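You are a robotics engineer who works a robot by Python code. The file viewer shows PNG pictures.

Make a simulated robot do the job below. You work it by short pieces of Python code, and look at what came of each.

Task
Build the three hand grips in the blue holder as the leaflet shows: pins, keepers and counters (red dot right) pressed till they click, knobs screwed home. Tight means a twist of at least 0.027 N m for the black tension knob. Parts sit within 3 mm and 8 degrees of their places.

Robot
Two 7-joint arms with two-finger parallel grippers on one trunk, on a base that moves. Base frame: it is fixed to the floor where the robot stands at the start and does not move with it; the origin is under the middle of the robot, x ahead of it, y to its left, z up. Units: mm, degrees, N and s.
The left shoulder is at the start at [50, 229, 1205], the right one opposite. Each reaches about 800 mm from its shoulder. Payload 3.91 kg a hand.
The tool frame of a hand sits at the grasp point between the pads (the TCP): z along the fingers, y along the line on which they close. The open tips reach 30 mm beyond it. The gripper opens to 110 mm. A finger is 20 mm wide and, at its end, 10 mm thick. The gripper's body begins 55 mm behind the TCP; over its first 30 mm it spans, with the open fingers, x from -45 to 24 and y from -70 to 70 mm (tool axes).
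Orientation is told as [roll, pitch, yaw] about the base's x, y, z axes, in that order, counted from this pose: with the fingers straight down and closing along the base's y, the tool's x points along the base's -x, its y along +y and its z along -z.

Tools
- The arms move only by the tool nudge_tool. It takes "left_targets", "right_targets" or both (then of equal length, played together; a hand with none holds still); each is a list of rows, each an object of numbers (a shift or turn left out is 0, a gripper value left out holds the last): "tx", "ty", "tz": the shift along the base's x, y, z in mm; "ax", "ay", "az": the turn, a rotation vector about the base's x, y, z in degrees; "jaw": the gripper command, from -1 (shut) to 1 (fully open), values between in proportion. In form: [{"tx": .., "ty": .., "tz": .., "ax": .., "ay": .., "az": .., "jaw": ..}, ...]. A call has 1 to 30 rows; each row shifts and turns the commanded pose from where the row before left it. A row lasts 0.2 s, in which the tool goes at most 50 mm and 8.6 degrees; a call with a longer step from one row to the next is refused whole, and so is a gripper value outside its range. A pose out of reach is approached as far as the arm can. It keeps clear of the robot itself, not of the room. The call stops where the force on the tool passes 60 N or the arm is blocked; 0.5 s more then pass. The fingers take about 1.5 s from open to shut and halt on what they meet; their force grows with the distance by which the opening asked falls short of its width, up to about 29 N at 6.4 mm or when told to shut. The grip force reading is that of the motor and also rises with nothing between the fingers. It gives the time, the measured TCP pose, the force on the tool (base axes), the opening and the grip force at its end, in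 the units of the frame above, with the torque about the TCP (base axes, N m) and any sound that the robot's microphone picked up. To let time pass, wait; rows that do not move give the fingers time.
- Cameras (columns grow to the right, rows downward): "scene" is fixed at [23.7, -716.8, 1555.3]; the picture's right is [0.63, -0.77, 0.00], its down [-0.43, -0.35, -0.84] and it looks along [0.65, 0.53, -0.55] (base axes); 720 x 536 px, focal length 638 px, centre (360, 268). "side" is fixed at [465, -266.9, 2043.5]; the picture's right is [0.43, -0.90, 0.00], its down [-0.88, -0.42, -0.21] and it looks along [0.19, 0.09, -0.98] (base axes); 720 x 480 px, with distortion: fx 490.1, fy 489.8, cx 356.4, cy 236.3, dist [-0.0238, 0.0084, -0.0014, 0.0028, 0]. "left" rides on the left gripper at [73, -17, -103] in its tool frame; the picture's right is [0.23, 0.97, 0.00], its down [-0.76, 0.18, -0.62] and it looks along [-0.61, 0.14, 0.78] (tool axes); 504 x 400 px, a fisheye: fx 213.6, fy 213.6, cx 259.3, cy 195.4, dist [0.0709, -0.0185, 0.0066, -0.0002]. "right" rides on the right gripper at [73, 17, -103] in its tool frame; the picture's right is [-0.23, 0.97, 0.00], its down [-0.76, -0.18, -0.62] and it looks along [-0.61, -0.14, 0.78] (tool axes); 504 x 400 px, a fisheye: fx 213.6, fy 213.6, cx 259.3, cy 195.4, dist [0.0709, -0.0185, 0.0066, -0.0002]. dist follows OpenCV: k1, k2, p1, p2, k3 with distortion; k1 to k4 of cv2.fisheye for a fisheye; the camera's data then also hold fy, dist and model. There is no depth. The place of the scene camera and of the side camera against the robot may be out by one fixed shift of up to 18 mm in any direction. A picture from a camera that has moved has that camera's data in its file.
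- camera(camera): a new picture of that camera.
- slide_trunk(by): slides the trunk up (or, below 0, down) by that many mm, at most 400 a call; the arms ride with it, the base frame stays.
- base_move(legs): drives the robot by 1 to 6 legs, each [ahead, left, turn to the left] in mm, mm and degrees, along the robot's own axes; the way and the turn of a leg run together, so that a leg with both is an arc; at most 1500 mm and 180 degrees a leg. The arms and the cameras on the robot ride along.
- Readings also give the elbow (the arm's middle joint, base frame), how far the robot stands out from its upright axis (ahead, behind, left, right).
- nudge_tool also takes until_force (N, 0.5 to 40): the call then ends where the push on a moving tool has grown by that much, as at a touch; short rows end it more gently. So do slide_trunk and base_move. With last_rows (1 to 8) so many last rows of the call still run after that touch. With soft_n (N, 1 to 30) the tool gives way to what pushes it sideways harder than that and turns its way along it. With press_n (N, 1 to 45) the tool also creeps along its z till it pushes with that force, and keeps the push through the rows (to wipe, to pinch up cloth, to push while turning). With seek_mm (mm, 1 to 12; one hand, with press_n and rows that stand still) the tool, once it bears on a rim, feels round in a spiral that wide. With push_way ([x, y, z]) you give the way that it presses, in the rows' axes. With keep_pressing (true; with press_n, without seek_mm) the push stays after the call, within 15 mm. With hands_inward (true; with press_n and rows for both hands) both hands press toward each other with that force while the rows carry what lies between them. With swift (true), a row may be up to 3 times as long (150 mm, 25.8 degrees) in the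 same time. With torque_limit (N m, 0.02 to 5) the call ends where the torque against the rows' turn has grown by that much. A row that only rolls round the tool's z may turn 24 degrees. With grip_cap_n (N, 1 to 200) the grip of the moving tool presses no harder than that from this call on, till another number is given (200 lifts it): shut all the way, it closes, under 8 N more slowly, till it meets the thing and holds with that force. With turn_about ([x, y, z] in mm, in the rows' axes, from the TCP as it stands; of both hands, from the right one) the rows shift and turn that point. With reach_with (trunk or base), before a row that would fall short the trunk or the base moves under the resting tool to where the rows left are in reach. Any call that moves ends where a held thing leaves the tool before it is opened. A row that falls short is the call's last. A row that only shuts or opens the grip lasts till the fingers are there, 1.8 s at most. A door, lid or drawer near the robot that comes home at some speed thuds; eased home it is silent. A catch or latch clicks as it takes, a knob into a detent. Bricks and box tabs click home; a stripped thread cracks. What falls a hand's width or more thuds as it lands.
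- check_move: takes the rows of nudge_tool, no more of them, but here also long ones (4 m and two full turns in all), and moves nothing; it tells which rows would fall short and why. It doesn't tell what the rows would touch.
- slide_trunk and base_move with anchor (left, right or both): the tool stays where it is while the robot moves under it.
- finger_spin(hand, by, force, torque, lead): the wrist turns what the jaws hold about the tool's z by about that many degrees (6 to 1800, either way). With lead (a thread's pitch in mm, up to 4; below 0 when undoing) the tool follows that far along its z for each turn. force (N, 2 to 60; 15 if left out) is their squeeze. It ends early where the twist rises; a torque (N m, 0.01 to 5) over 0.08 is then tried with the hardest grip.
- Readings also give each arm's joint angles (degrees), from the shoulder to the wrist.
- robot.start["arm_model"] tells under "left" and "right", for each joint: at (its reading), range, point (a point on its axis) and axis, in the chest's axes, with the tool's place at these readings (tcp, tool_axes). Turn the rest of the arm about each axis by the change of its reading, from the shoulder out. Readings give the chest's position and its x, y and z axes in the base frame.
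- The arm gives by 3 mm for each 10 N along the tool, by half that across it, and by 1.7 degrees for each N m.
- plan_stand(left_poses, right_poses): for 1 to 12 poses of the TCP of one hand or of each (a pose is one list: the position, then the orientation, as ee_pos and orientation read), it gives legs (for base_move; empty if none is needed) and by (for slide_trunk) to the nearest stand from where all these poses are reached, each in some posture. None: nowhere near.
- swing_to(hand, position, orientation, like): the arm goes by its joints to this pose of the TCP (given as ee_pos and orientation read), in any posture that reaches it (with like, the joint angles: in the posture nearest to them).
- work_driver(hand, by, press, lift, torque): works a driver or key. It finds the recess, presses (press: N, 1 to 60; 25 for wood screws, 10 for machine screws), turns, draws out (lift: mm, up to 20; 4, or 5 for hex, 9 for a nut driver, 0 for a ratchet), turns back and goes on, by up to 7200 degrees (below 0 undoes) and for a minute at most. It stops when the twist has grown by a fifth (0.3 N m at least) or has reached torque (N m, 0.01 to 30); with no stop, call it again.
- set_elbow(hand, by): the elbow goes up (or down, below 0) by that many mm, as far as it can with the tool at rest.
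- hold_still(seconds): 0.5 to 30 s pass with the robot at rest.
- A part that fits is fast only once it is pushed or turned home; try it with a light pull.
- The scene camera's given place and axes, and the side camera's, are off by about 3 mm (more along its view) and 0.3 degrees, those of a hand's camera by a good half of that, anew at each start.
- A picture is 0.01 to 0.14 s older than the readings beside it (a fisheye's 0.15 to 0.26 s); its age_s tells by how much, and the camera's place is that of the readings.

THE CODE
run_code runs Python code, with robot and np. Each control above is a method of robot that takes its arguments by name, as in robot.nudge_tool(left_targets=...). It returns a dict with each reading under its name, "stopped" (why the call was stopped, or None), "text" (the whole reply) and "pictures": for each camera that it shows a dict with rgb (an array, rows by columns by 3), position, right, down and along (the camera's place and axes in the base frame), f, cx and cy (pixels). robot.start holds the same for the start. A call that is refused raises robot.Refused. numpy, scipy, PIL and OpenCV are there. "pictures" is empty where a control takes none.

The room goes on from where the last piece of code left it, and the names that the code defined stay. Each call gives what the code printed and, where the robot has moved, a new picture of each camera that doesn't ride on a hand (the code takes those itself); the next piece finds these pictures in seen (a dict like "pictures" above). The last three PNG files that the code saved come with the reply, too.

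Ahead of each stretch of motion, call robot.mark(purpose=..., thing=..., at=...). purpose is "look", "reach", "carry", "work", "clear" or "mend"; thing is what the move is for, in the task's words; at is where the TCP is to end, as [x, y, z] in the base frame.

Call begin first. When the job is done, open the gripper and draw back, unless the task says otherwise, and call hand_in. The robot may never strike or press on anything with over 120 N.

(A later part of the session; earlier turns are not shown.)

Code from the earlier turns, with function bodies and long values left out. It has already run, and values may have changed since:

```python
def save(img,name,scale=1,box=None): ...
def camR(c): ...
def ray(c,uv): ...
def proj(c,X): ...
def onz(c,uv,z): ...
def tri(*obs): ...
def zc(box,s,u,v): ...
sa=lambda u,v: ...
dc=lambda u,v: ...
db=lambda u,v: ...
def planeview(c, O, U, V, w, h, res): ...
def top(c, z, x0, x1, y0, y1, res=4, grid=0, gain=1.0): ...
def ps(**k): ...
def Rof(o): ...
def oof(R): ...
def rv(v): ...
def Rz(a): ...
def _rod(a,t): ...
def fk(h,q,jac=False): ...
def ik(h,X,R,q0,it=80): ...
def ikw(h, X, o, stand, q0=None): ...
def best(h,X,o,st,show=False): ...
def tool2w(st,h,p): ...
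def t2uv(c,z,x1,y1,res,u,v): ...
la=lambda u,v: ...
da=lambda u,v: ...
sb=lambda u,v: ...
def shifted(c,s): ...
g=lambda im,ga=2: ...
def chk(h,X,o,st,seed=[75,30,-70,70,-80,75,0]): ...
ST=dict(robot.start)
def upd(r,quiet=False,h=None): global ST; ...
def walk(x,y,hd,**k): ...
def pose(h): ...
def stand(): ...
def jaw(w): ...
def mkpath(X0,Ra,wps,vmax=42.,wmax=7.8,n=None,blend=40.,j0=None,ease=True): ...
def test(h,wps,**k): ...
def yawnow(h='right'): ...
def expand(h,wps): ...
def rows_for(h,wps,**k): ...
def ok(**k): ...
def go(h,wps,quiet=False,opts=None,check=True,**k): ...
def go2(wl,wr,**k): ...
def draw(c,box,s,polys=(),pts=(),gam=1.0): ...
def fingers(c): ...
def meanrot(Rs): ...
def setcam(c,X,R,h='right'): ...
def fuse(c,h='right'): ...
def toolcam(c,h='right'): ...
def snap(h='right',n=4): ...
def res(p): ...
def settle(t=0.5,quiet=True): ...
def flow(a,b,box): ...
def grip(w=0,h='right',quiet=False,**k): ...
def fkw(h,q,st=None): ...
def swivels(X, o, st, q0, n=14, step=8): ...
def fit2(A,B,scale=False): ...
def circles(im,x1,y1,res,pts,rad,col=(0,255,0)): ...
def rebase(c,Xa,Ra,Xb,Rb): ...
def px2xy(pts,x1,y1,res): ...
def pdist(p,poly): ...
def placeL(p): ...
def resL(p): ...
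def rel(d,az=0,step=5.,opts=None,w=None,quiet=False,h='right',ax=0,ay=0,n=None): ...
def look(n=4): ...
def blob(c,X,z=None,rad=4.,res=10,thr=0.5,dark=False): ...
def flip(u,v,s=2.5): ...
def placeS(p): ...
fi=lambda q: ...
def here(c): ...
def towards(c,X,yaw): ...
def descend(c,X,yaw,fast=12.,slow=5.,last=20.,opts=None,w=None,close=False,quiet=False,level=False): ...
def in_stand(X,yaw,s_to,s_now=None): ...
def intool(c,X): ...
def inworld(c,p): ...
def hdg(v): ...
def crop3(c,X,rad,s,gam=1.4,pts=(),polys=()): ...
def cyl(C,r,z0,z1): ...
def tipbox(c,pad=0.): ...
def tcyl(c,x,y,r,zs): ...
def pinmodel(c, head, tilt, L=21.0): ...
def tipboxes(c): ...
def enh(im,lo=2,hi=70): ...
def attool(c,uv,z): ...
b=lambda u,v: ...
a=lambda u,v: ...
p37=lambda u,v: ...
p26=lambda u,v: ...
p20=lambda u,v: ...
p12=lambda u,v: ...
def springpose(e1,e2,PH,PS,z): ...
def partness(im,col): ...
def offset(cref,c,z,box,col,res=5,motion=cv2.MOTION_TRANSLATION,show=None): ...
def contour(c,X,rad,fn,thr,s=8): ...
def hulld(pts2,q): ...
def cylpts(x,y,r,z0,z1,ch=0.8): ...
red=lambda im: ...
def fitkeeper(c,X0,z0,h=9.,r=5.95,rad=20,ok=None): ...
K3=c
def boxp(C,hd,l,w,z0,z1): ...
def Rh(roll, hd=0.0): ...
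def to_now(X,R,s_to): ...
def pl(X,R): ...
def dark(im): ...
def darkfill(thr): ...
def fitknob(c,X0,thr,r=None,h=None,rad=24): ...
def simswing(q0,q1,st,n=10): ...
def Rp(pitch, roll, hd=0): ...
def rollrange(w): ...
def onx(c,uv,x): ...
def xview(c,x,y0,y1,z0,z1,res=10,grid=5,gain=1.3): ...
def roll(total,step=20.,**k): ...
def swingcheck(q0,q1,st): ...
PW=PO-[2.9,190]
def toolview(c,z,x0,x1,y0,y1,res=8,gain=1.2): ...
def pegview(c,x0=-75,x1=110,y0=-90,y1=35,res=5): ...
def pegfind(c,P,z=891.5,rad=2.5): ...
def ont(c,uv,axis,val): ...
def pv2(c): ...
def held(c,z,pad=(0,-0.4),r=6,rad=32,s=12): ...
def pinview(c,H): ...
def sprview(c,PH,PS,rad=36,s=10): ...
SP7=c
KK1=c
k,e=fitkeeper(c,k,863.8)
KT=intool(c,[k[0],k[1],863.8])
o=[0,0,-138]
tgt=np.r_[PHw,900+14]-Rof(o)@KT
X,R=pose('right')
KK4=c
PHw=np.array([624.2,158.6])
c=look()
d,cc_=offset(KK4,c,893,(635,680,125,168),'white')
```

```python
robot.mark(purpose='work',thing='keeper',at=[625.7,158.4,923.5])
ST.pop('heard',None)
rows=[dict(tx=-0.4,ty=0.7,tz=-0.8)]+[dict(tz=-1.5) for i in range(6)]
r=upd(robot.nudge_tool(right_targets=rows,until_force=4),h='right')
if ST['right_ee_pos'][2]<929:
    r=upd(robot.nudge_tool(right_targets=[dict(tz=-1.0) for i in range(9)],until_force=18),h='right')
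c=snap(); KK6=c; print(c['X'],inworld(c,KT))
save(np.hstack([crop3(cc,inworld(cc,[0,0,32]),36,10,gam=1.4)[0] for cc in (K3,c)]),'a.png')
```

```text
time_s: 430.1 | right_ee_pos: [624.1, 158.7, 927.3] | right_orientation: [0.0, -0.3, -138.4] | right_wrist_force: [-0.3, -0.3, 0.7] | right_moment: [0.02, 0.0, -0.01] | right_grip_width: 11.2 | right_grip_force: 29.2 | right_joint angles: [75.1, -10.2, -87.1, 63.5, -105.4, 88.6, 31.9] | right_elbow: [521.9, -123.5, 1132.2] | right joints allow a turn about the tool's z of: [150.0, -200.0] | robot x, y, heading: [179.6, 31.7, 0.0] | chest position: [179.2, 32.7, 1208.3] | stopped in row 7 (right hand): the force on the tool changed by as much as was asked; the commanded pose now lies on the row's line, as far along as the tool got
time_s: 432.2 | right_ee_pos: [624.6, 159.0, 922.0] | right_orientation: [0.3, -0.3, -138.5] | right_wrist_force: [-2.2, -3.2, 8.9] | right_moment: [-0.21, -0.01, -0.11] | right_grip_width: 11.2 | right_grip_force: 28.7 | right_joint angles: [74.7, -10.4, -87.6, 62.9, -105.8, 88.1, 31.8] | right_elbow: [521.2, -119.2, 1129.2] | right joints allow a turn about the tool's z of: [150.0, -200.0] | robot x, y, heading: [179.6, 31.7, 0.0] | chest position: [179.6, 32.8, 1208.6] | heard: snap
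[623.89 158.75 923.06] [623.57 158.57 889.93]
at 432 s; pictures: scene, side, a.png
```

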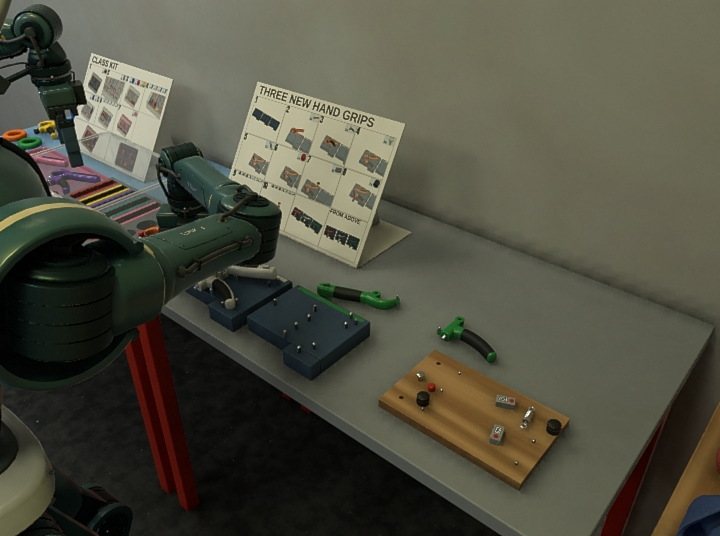

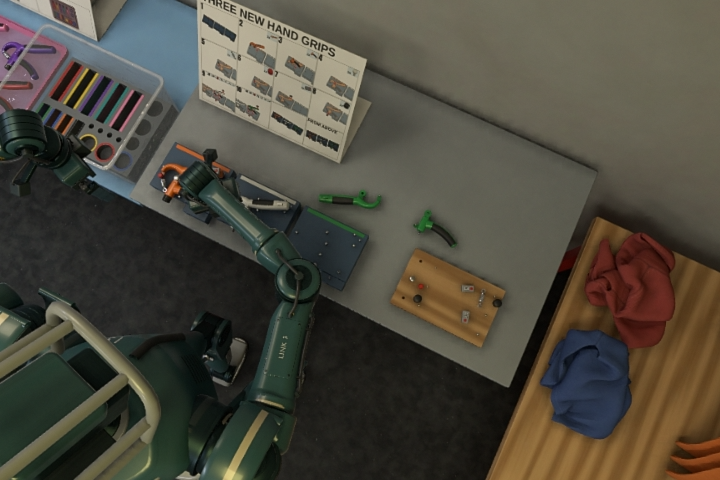

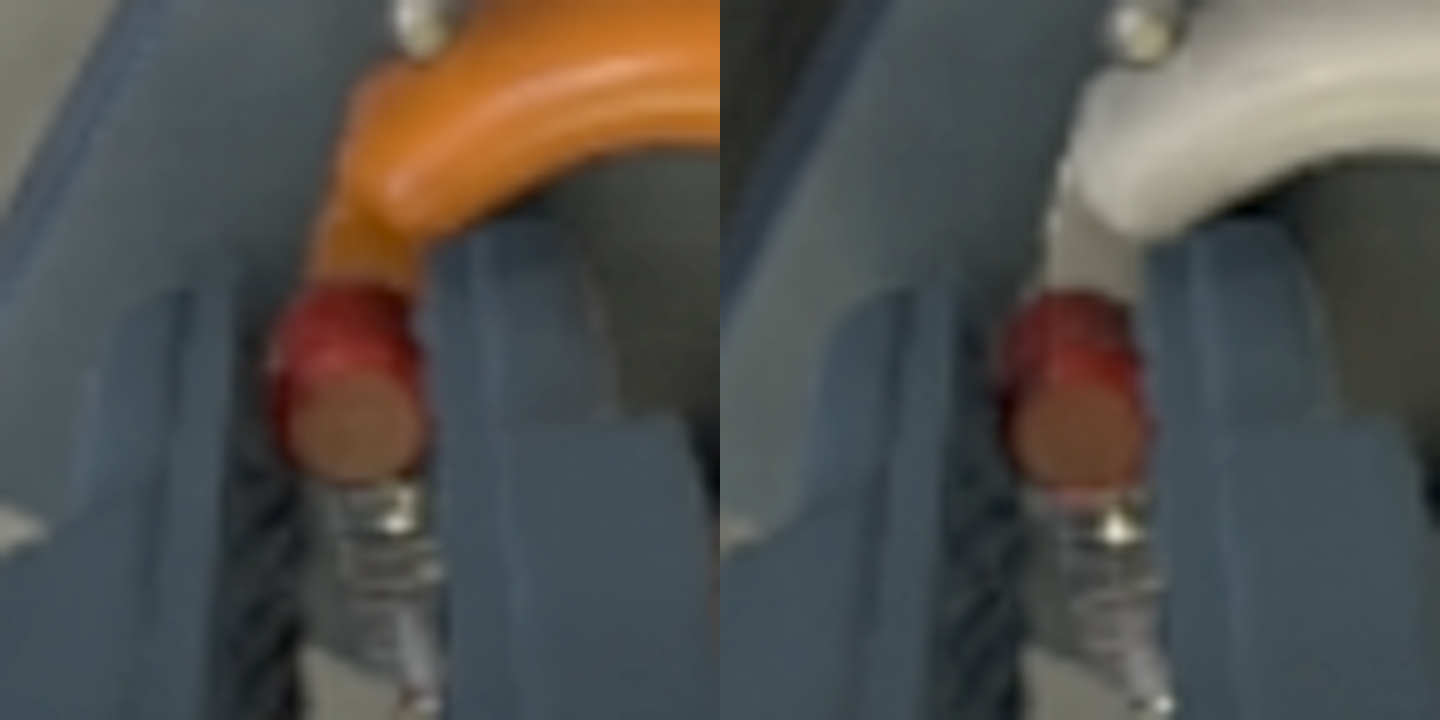

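```python
X,R=pose('right')
robot.mark(purpose='clear',thing='keeper',at=[float(X[0]),float(X[1]),965.])
r=upd(robot.nudge_tool(right_targets=[{'tz':3.5,'jaw':jaw(16)},{'jaw':jaw(16)},{'tz':5.}]),h='right')
X,R=pose('right')
robot.mark(purpose='reach',thing='counter',at=[700.5,-453.,898.5])
r=go('right',[([X[0],X[1]-5,975],[0,0,-138],16),([692,-400,978],[0,0,-72],24),([700.5,-452,936],[0,0,-66.7],24)])
c=look(); CC1=c
save(top(c,874.5,670,730,-485,-425,12,5,1.2),'a.png')
```

```text
time_s: 433.2 | right_ee_pos: [623.8, 157.9, 926.9] | right_orientation: [-0.1, -0.3, -138.0] | right_wrist_force: [-0.1, -0.2, -0.1] | right_moment: [0.0, 0.02, -0.02] | right_grip_width: 15.9 | right_grip_force: 0.1 | right_joint angles: [75.0, -10.2, -87.2, 63.4, -105.3, 88.3, 31.4] | right_elbow: [521.2, -121.3, 1131.5] | right joints allow a turn about the tool's z of: [150.0, -200.0] | robot x, y, heading: [179.6, 31.7, 0.0] | chest position: [180.0, 31.6, 1208.4]
time_s: 437.1 | right_ee_pos: [699.6, -452.8, 934.0] | right_orientation: [0.0, 0.2, -66.9] | right_wrist_force: [-0.2, -0.3, -0.3] | right_moment: [0.03, -0.02, 0.04] | right_grip_width: 23.7 | right_grip_force: 0.0 | right_joint angles: [74.5, 58.9, -80.7, 62.7, -95.0, 82.8, -109.7] | right_elbow: [404.2, -452.3, 1163.4] | right joints allow a turn about the tool's z of: [280.0, -60.0] | robot x, y, heading: [179.6, 31.7, 0.0] | chest position: [180.1, 31.7, 1208.4]
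hand [ 699.41 -453.31  934.5 ] [ -0.07   0.02 -66.86] F [0.14, 0.51, 0.05]
at 438 s; pictures: scene, side, a.png
```

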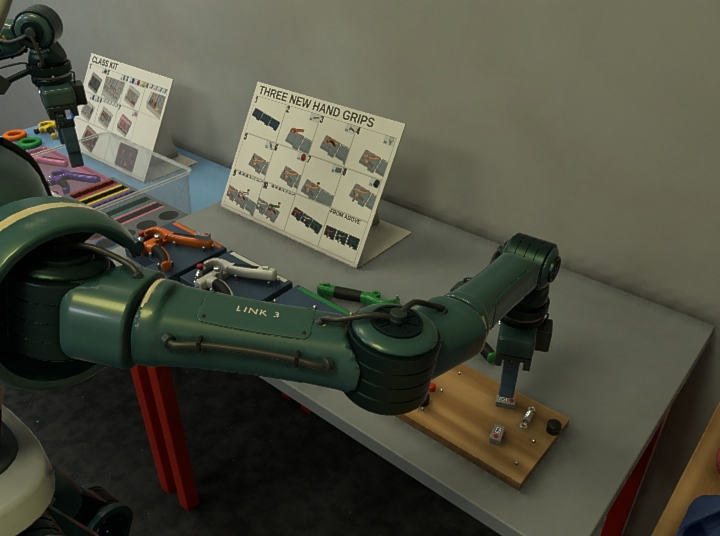

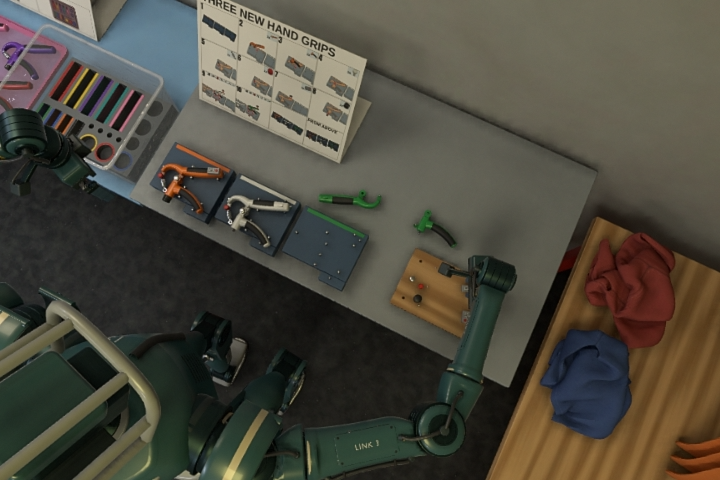

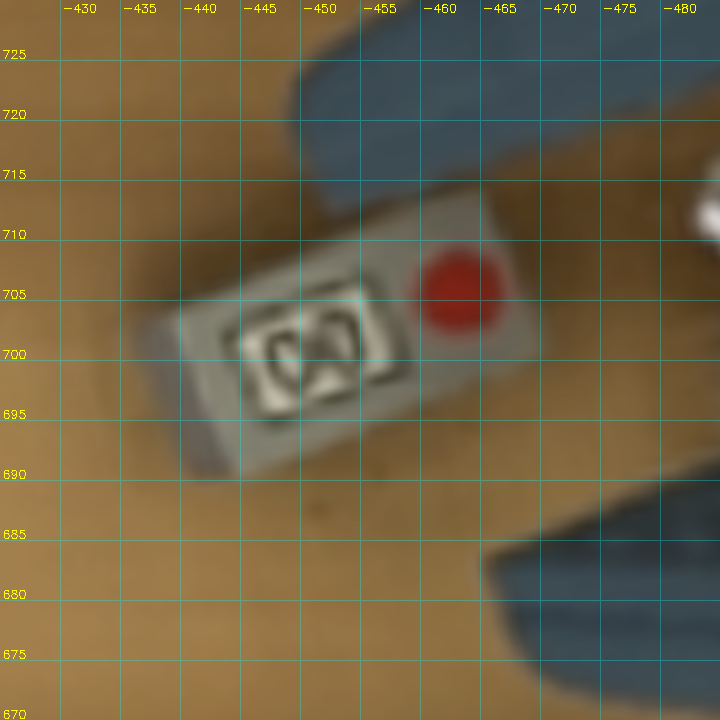

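```python
r=descend(CC1,[701.9,-455.0,899.5],-67.6,fast=8,slow=4,last=12,w=24,opts=dict(until_force=3))
c=look(); CC2=c
save(toolview(c,c['X'][2]-874.5,-25,25,-25,25,14),'a.png')
```

```text
time_s: 439.5 | right_ee_pos: [703.6, -452.5, 901.8] | right_orientation: [0.0, 0.2, -67.4] | right_wrist_force: [-0.3, 0.1, 0.3] | right_moment: [0.0, 0.0, 0.0] | right_grip_width: 23.7 | right_grip_force: 0.0 | right_joint angles: [71.3, 56.3, -81.2, 58.5, -95.1, 78.9, -110.7] | right_elbow: [410.4, -443.2, 1149.9] | right joints allow a turn about the tool's z of: [280.0, -60.0] | robot x, y, heading: [179.6, 31.7, 0.0] | chest position: [180.1, 31.5, 1208.4]
hand [ 703.89 -453.98  901.23] [ -0.03   0.11 -67.37] F [-0.12, -0.2, 0.06]
at 440 s; pictures: scene, side, a.png
```

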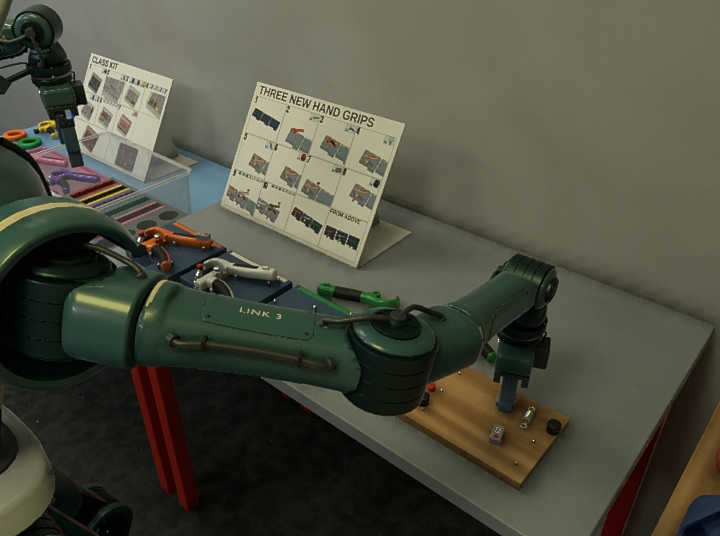

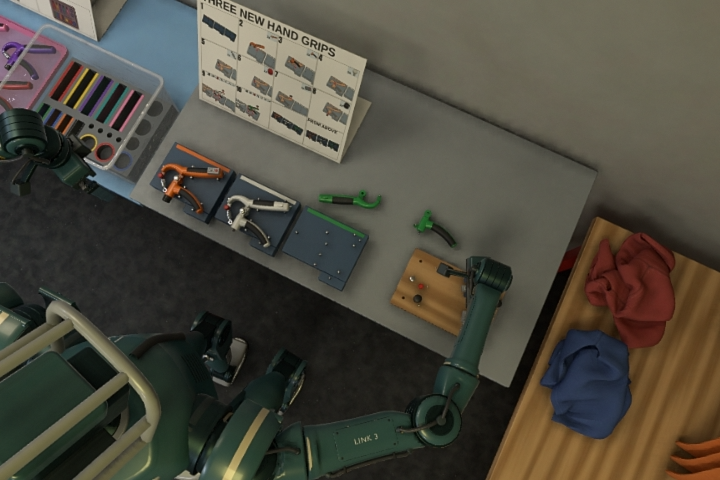

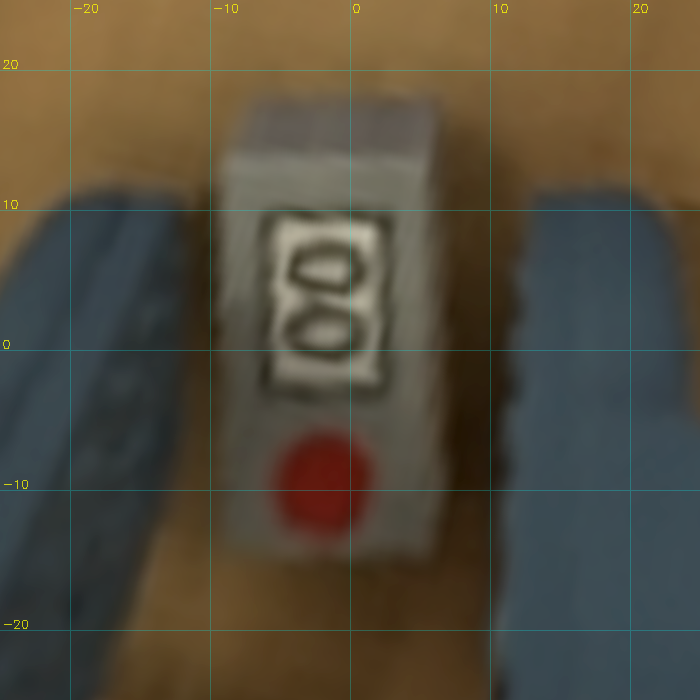

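```python
r=upd(robot.nudge_tool(right_targets=[{'tx':-1.1,'ty':-0.6,'tz':-2.0},{'jaw':-1.}]),h='right')
c=snap(); CC3=c; zt=c['X'][2]-874.5
save(toolview(c,zt,-25,25,-25,25,14),'b.png')
assert 13.5<ST['right_grip_width']<16
CTt=np.array([-0.3,-0.5,c['X'][2]-863.8])
LUG=np.array([689.3,39.3,908.]); o=[0,0,-68.7]
tgt=LUG+[0,0,23]-Rof(o)@CTt; print(tgt)
X,R=pose('right')
robot.mark(purpose='carry',thing='counter',at=[float(tgt[0]),float(tgt[1]),939.])
r=go('right',[(X+[0,0,55],[0,0,-67.6]),([697,-370,985],o),([690,10,988],o),(tgt,o)])
c=look(); CC4=c
im,o_=crop3(c,LUG,32,12,gam=1.0,polys=boxp(LUG,111.3,12,5,903,908),pts=[np.r_[PW[i],891] for i in (3,4,5)]); save(im,'a.png'); print(inworld(c,CTt))
```

```text
time_s: 440.7 | right_ee_pos: [702.3, -452.8, 898.9] | right_orientation: [0.0, 0.1, -67.4] | right_wrist_force: [-0.8, -0.3, -0.2] | right_moment: [-0.02, -0.02, -0.01] | right_grip_width: 14.4 | right_grip_force: 28.8 | right_joint angles: [71.1, 56.6, -81.2, 59.0, -95.1, 78.7, -110.5] | right_elbow: [409.7, -446.1, 1149.7] | right joints allow a turn about the tool's z of: [280.0, -60.0] | robot x, y, heading: [179.6, 31.7, 0.0] | chest position: [180.1, 31.6, 1208.4]
[689.66  39.76 966.08]
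time_s: 444.1 | right_ee_pos: [692.4, 38.6, 966.6] | right_orientation: [0.0, 0.3, -69.1] | right_wrist_force: [0.0, -0.2, -0.2] | right_moment: [-0.03, -0.03, 0.0] | right_grip_width: 14.3 | right_grip_force: 29.0 | right_joint angles: [80.5, 7.6, -85.2, 70.2, -99.9, 90.0, -48.8] | right_elbow: [536.9, -219.4, 1160.8] | right joints allow a turn about the tool's z of: [220.0, -120.0] | robot x, y, heading: [179.6, 31.7, 0.0] | chest position: [179.7, 31.7, 1209.0]
hand [692.2   37.97 966.63] [ -0.05   0.19 -69.06] F [0.19, 0.25, -0.16]
[691.76  37.61 931.55]
at 445 s; pictures: scene, side, b.png, a.png
```

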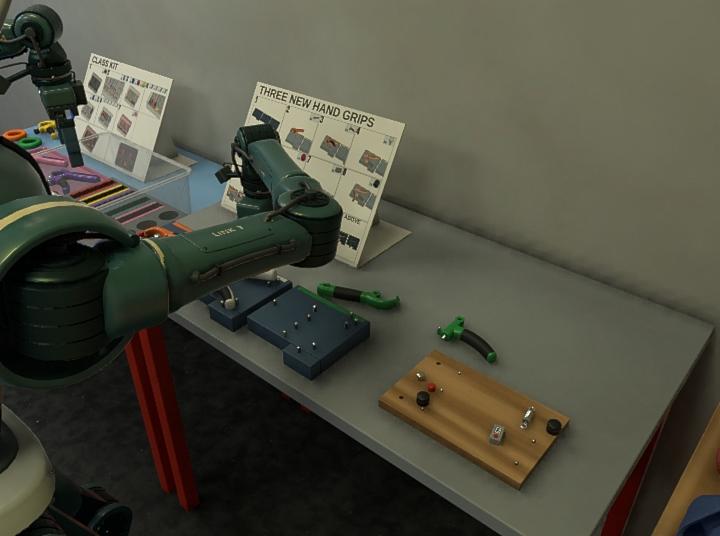

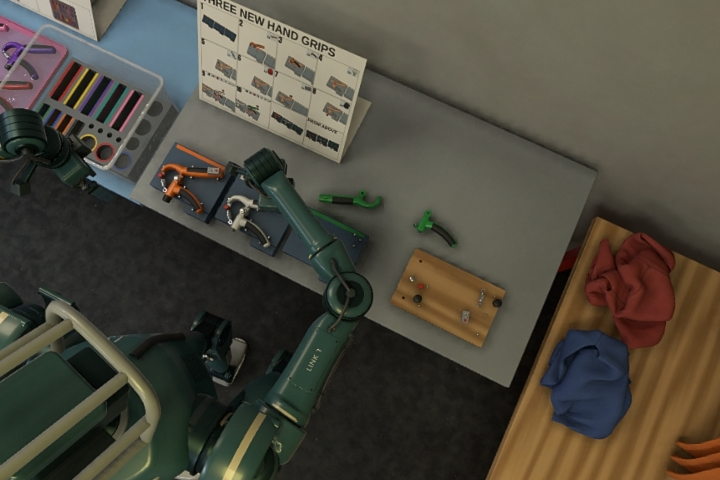

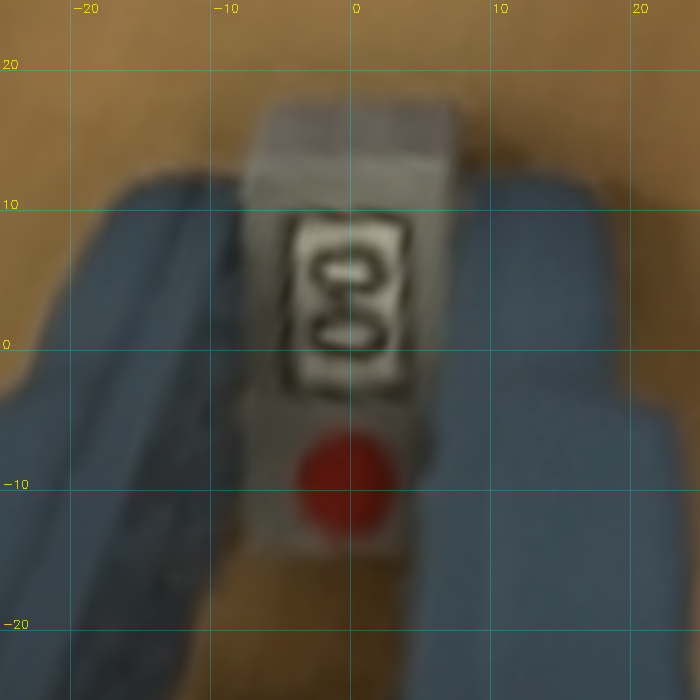

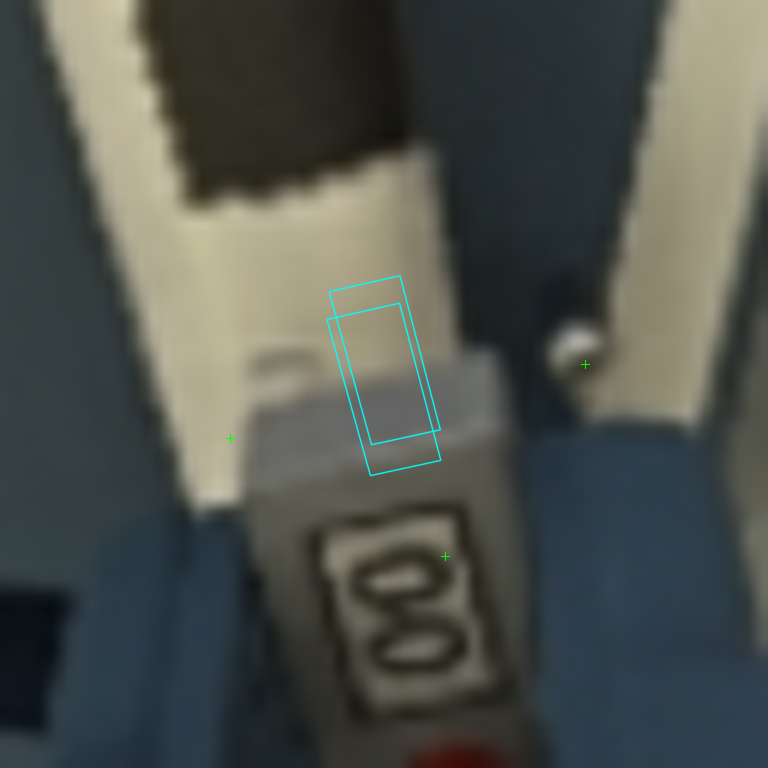

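```python
save(g(CC4['rgb'],1.2),'a.png',3,box=(90,0,430,260))
im=top(CC4,892,570,730,0,190,5,10,1.2); circles(im,730,190,5,PW,3); save(im,'b.png')
s1=snap('scene',n=6); s2=snap('side',n=6)
save(np.hstack([crop3(s1,[650,100,890],60,6,gam=1.4)[0],crop3(s2,[650,100,890],60,6,gam=1.4)[0]]),'c.png')
```

```text
at 445 s; pictures: a.png, b.png, c.png
```

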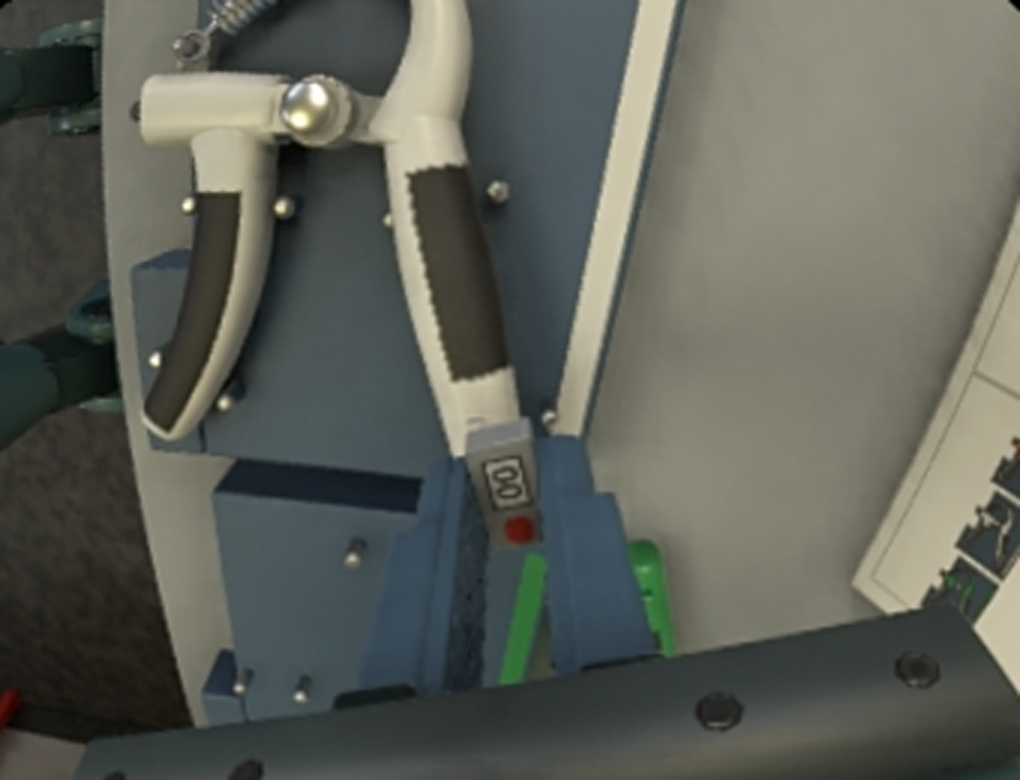

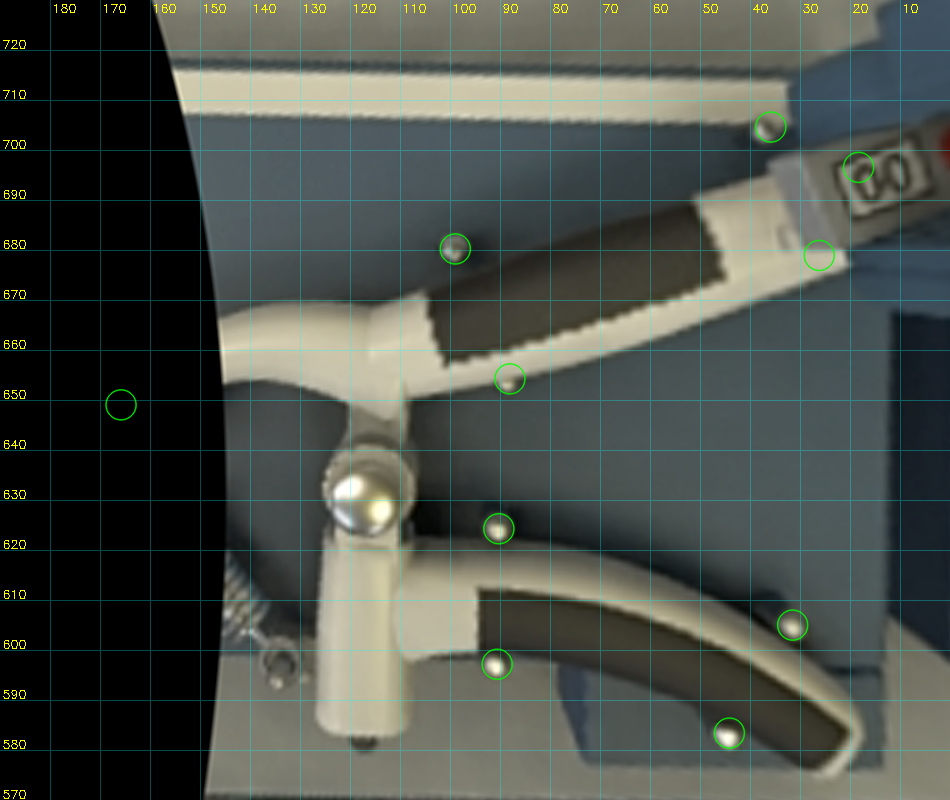

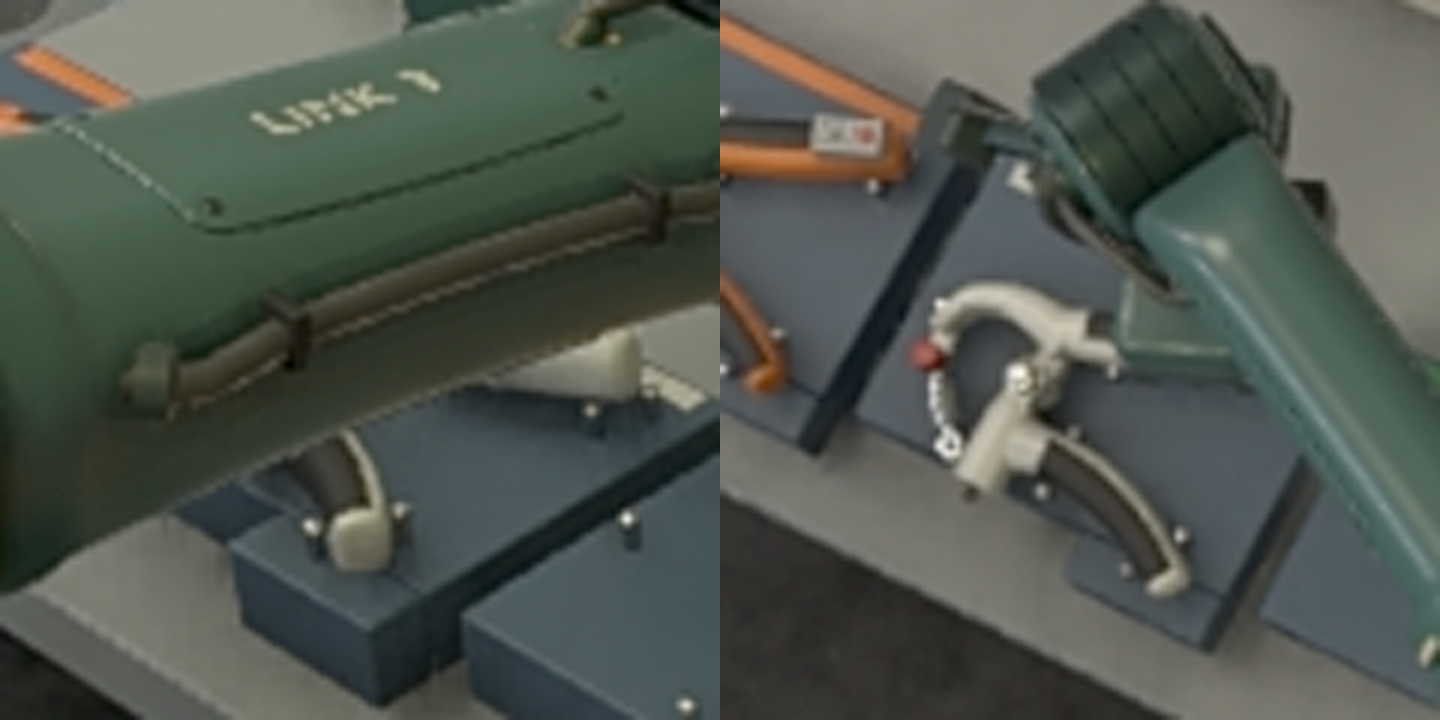

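```python
ax_=np.array([np.cos(np.radians(111.3)),np.sin(np.radians(111.3))]); lat=np.array([ax_[1],-ax_[0]])
M=np.array([684.2,52.1]); A=M-39*lat; B=M-29*lat
robot.mark(purpose='mend',thing='white long handle',at=[float(B[0]),float(B[1]),925.5])
r=go('right',[([A[0]+3,A[1],960],[0,0,-68.7]),([A[0],A[1],942],[0,0,-68.7])],vmax=20,blend=12)
r=upd(robot.nudge_tool(right_targets=[dict(tz=-4.1) for i in range(4)],until_force=3),h='right')
c=look(); CC5=c
im=top(c,898,630,720,10,110,8,10,1.2); circles(im,720,110,8,PW,3); save(im,'a.png'); print((c['X'][:2]-M)@lat)
```

```text
time_s: 446.0 | right_ee_pos: [645.9, 38.5, 942.9] | right_orientation: [-0.2, -0.1, -68.5] | right_wrist_force: [-0.1, -0.4, 0.5] | right_moment: [0.01, 0.0, 0.01] | right_grip_width: 14.3 | right_grip_force: 29.5 | right_joint angles: [77.6, 11.3, -87.2, 82.5, -102.1, 88.9, -40.4] | right_elbow: [529.9, -237.0, 1143.9] | right joints allow a turn about the tool's z of: [220.0, -130.0] | robot x, y, heading: [179.6, 31.7, 0.0] | chest position: [179.7, 31.6, 1209.0]
time_s: 447.2 | right_ee_pos: [645.5, 38.6, 924.4] | right_orientation: [-0.2, -0.1, -68.5] | right_wrist_force: [0.6, 0.7, 1.4] | right_moment: [-0.01, 0.02, -0.01] | right_grip_width: 14.3 | right_grip_force: 28.6 | right_joint angles: [76.0, 11.0, -88.3, 81.6, -103.4, 87.2, -40.7] | right_elbow: [527.4, -234.6, 1133.6] | right joints allow a turn about the tool's z of: [230.0, -130.0] | robot x, y, heading: [179.6, 31.7, 0.0] | chest position: [179.7, 31.6, 1209.0]
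hand [645.82  39.09 924.65] [ -0.13  -0.05 -68.44] F [0.12, 0.22, -0.51]
-40.48385774956526
at 448 s; pictures: scene, side, a.png
```

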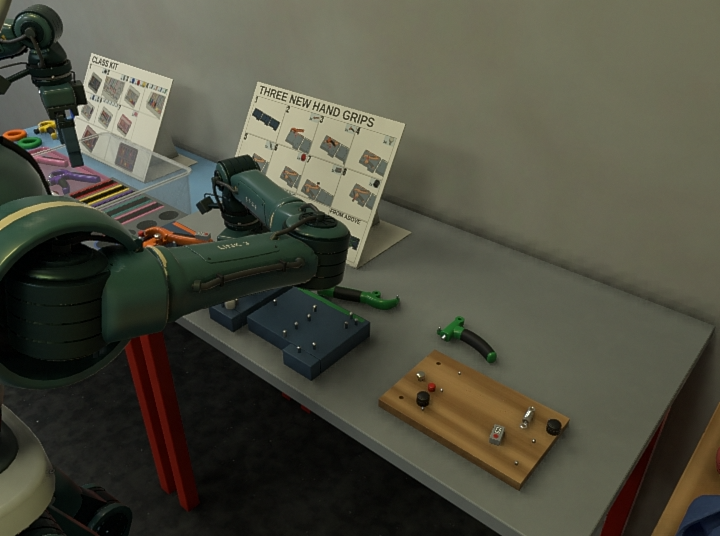

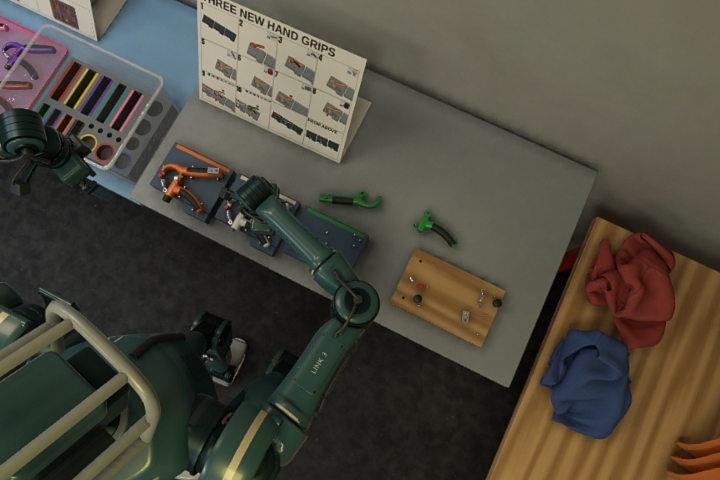

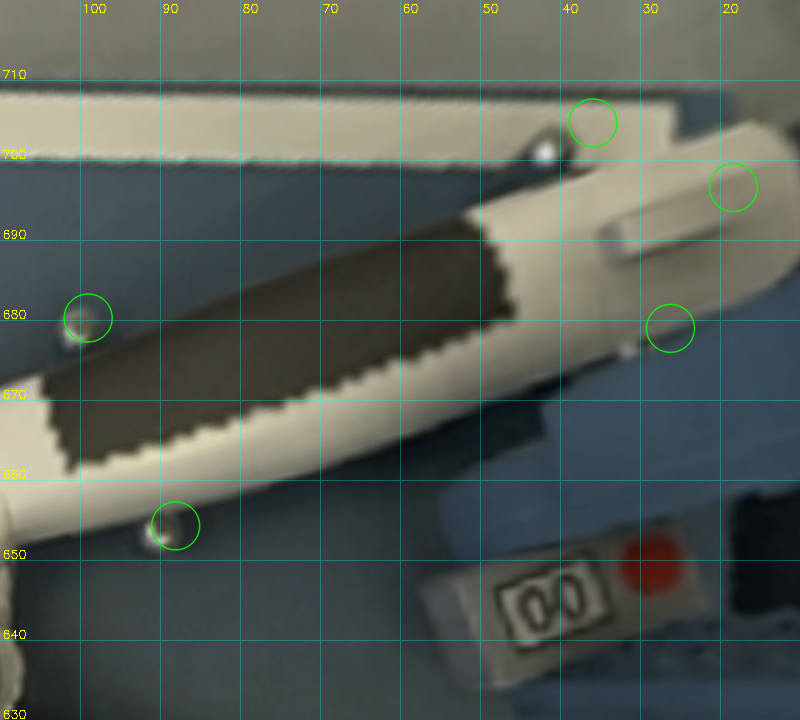

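```python
o4=crop3(CC4,LUG,32,12)[1]
print(tri((CC4,zc(o4,12,283,378)),(CC5,proj(CC5,[689.8,32.2,898]))))
r=upd(robot.nudge_tool(right_targets=[dict(tx=float(lat[0]*1.4),ty=float(lat[1]*1.4)) for i in range(8)],until_force=3),h='right')
c=look(); CC6=c
im=top(c,898,630,720,10,110,8,10,1.2); circles(im,720,110,8,PW,3); save(im,'a.png'); print((c['X'][:2]-M)@lat)
```

```text
(array([682.43,  42.67, 915.14]), [0.2, 0.2])
time_s: 449.8 | right_ee_pos: [657.4, 42.6, 926.5] | right_orientation: [-0.2, -0.1, -68.5] | right_wrist_force: [-0.9, -0.4, 0.0] | right_moment: [-0.02, -0.01, 0.0] | right_grip_width: 14.3 | right_grip_force: 28.8 | right_joint angles: [76.3, 9.5, -88.1, 78.0, -103.0, 87.0, -42.8] | right_elbow: [531.1, -226.8, 1136.7] | right joints allow a turn about the tool's z of: [220.0, -130.0] | robot x, y, heading: [179.6, 31.7, 0.0] | chest position: [179.7, 31.6, 1209.0]
hand [657.27  42.95 925.95] [ -0.13  -0.04 -68.43] F [0.05, 0.19, 0.16]
-28.416428157964212
at 450 s; pictures: scene, side, a.png
```

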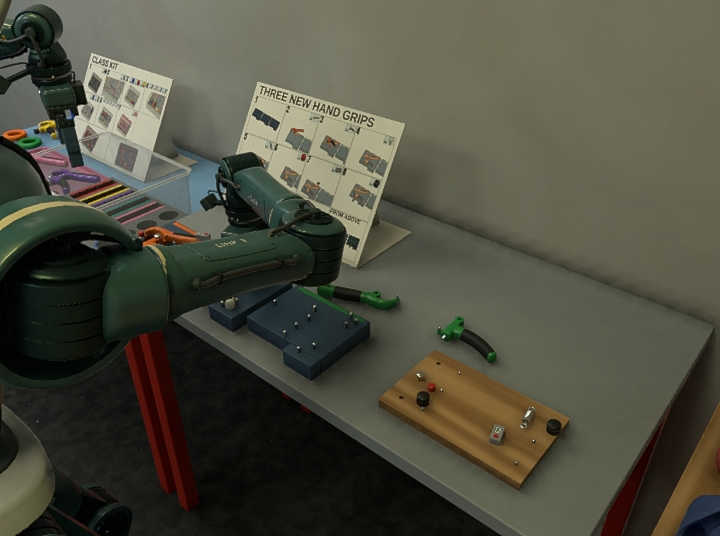

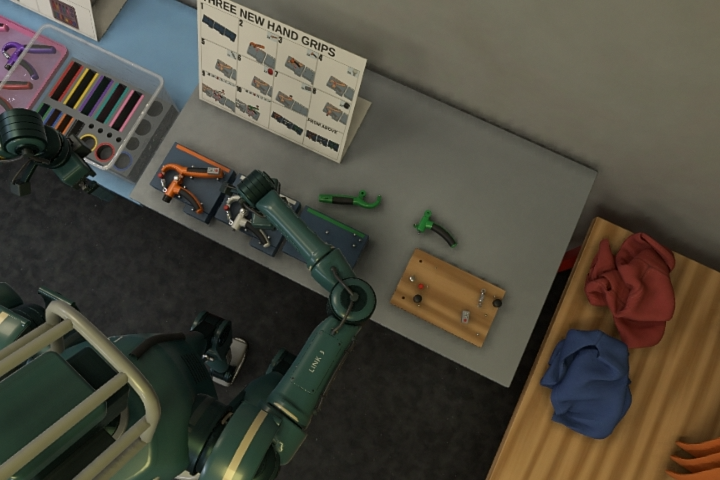

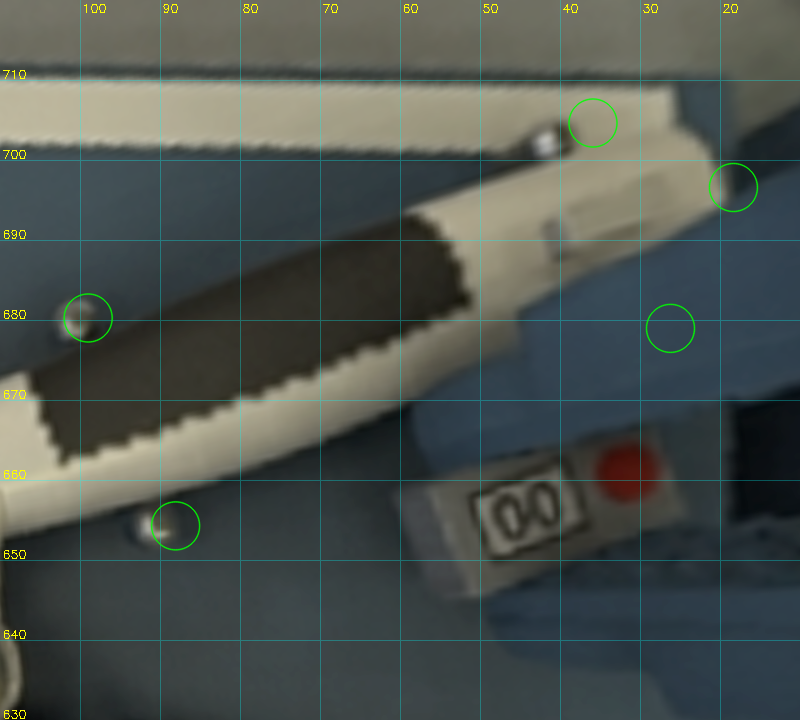

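```python
LUG=np.array([689.1,39.6,908.]); o=[0,0,-68.6]
tgt=LUG+[0,0,3.5]-Rof(o)@CTt; print(tgt)
X,R=pose('right')
robot.mark(purpose='carry',thing='counter',at=[float(tgt[0]),float(tgt[1]),939.])
r=go('right',[(X+[-3,-1,8],o),(X+[-2,-1,36],o),(tgt+[0,0,17],o),(tgt,o)],vmax=14,blend=10)
c=look(); CC7=c
ims=[top(cc,903,650,715,25,110,8,5,1.1) for cc in (CC6,CC7)]
for im in ims: circles(im,715,110,8,[LUG],2)
save(np.hstack(ims),'a.png'); print(inworld(c,CTt))
for i in (1,2,4): print(i+1,pegfind(CC6,PW[i]),pegfind(CC7,PW[i]))
```

```text
[689.46  40.06 946.58]
time_s: 452.5 | right_ee_pos: [689.1, 40.0, 944.2] | right_orientation: [0.2, 0.1, -68.5] | right_wrist_force: [0.0, -0.2, -0.2] | right_moment: [-0.02, 0.04, -0.03] | right_grip_width: 14.3 | right_grip_force: 28.9 | right_joint angles: [78.7, 7.5, -86.7, 70.5, -101.2, 87.7, -48.6] | right_elbow: [532.8, -217.6, 1150.3] | right joints allow a turn about the tool's z of: [240.0, -120.0] | robot x, y, heading: [179.6, 31.7, 0.0] | chest position: [179.6, 31.6, 1209.0]
hand [689.18  40.01 944.56] [  0.13   0.11 -68.53] F [-0.12, 0.3, -0.28]
[688.87  39.64 909.48]
2 [680.91 100.64 891.5 ] [680.71 100.44 891.5 ]
3 [654.22  90.01 891.5 ] [654.22  89.51 891.5 ]
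5 [705.09  38.04 891.5 ] [703.79  33.64 891.5 ]
at 453 s; pictures: scene, side, a.png
```

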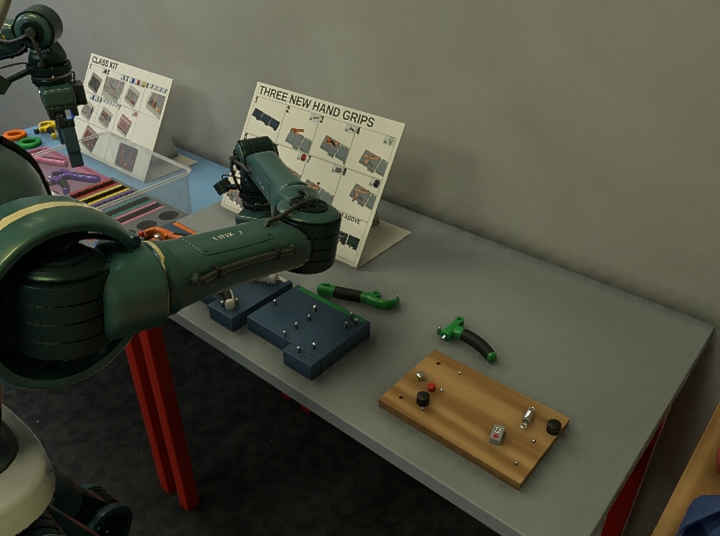

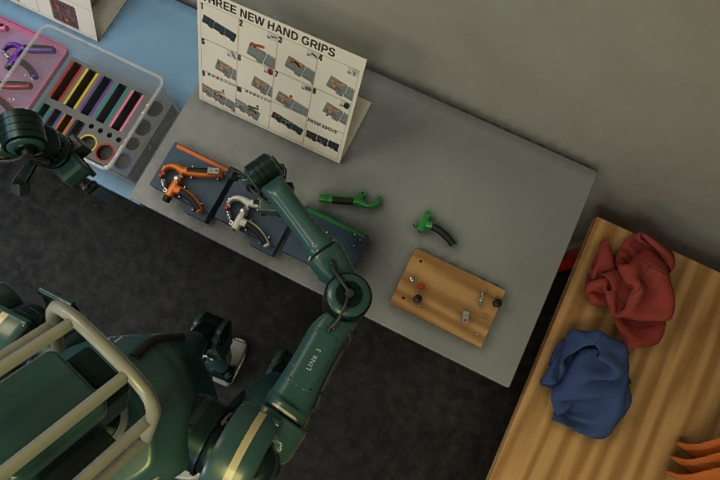

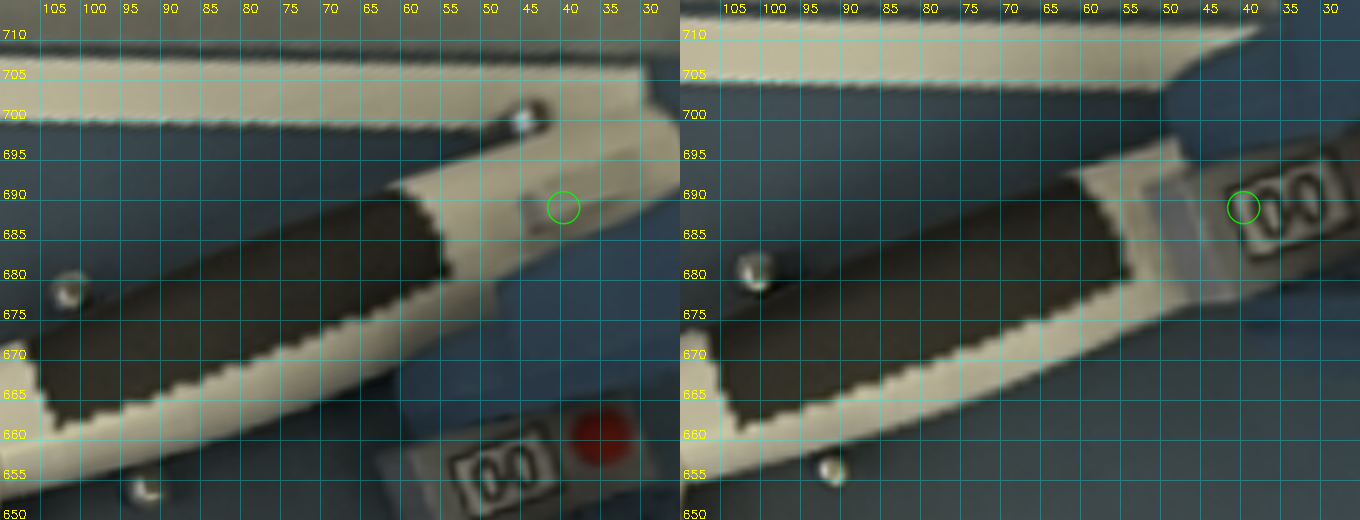

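```python
robot.mark(purpose='work',thing='counter',at=[689.7,39.7,938.0])
ST.pop('heard',None)
rows=[dict(tx=0.5,ty=-0.3,tz=-0.7)]+[dict(tz=-1.3) for i in range(6)]
r=upd(robot.nudge_tool(right_targets=rows,until_force=4),h='right')
c=look(); CC8=c; print(inworld(c,CTt))
save(np.hstack([top(cc,903,650,715,25,110,8,5,1.1) for cc in (CC7,CC8)]),'a.png')
```

```text
time_s: 454.6 | right_ee_pos: [689.0, 40.2, 942.7] | right_orientation: [0.2, 0.1, -68.5] | right_wrist_force: [-1.1, -1.2, 0.9] | right_moment: [0.02, -0.01, 0.02] | right_grip_width: 14.3 | right_grip_force: 29.0 | right_joint angles: [78.5, 7.5, -86.9, 70.3, -101.3, 87.5, -48.8] | right_elbow: [534.5, -216.0, 1146.8] | right joints allow a turn about the tool's z of: [240.0, -120.0] | robot x, y, heading: [179.6, 31.7, 0.0] | chest position: [179.6, 31.6, 1209.0] | stopped in row 5 (right hand): the force on the tool changed by as much as was asked; the commanded pose now lies on the row's line, as far along as the tool got
hand [688.71  40.22 942.96] [  0.15   0.11 -68.49] F [0.0, 0.16, 0.48]
[688.41  39.85 907.88]
at 455 s; pictures: scene, side, a.png
```

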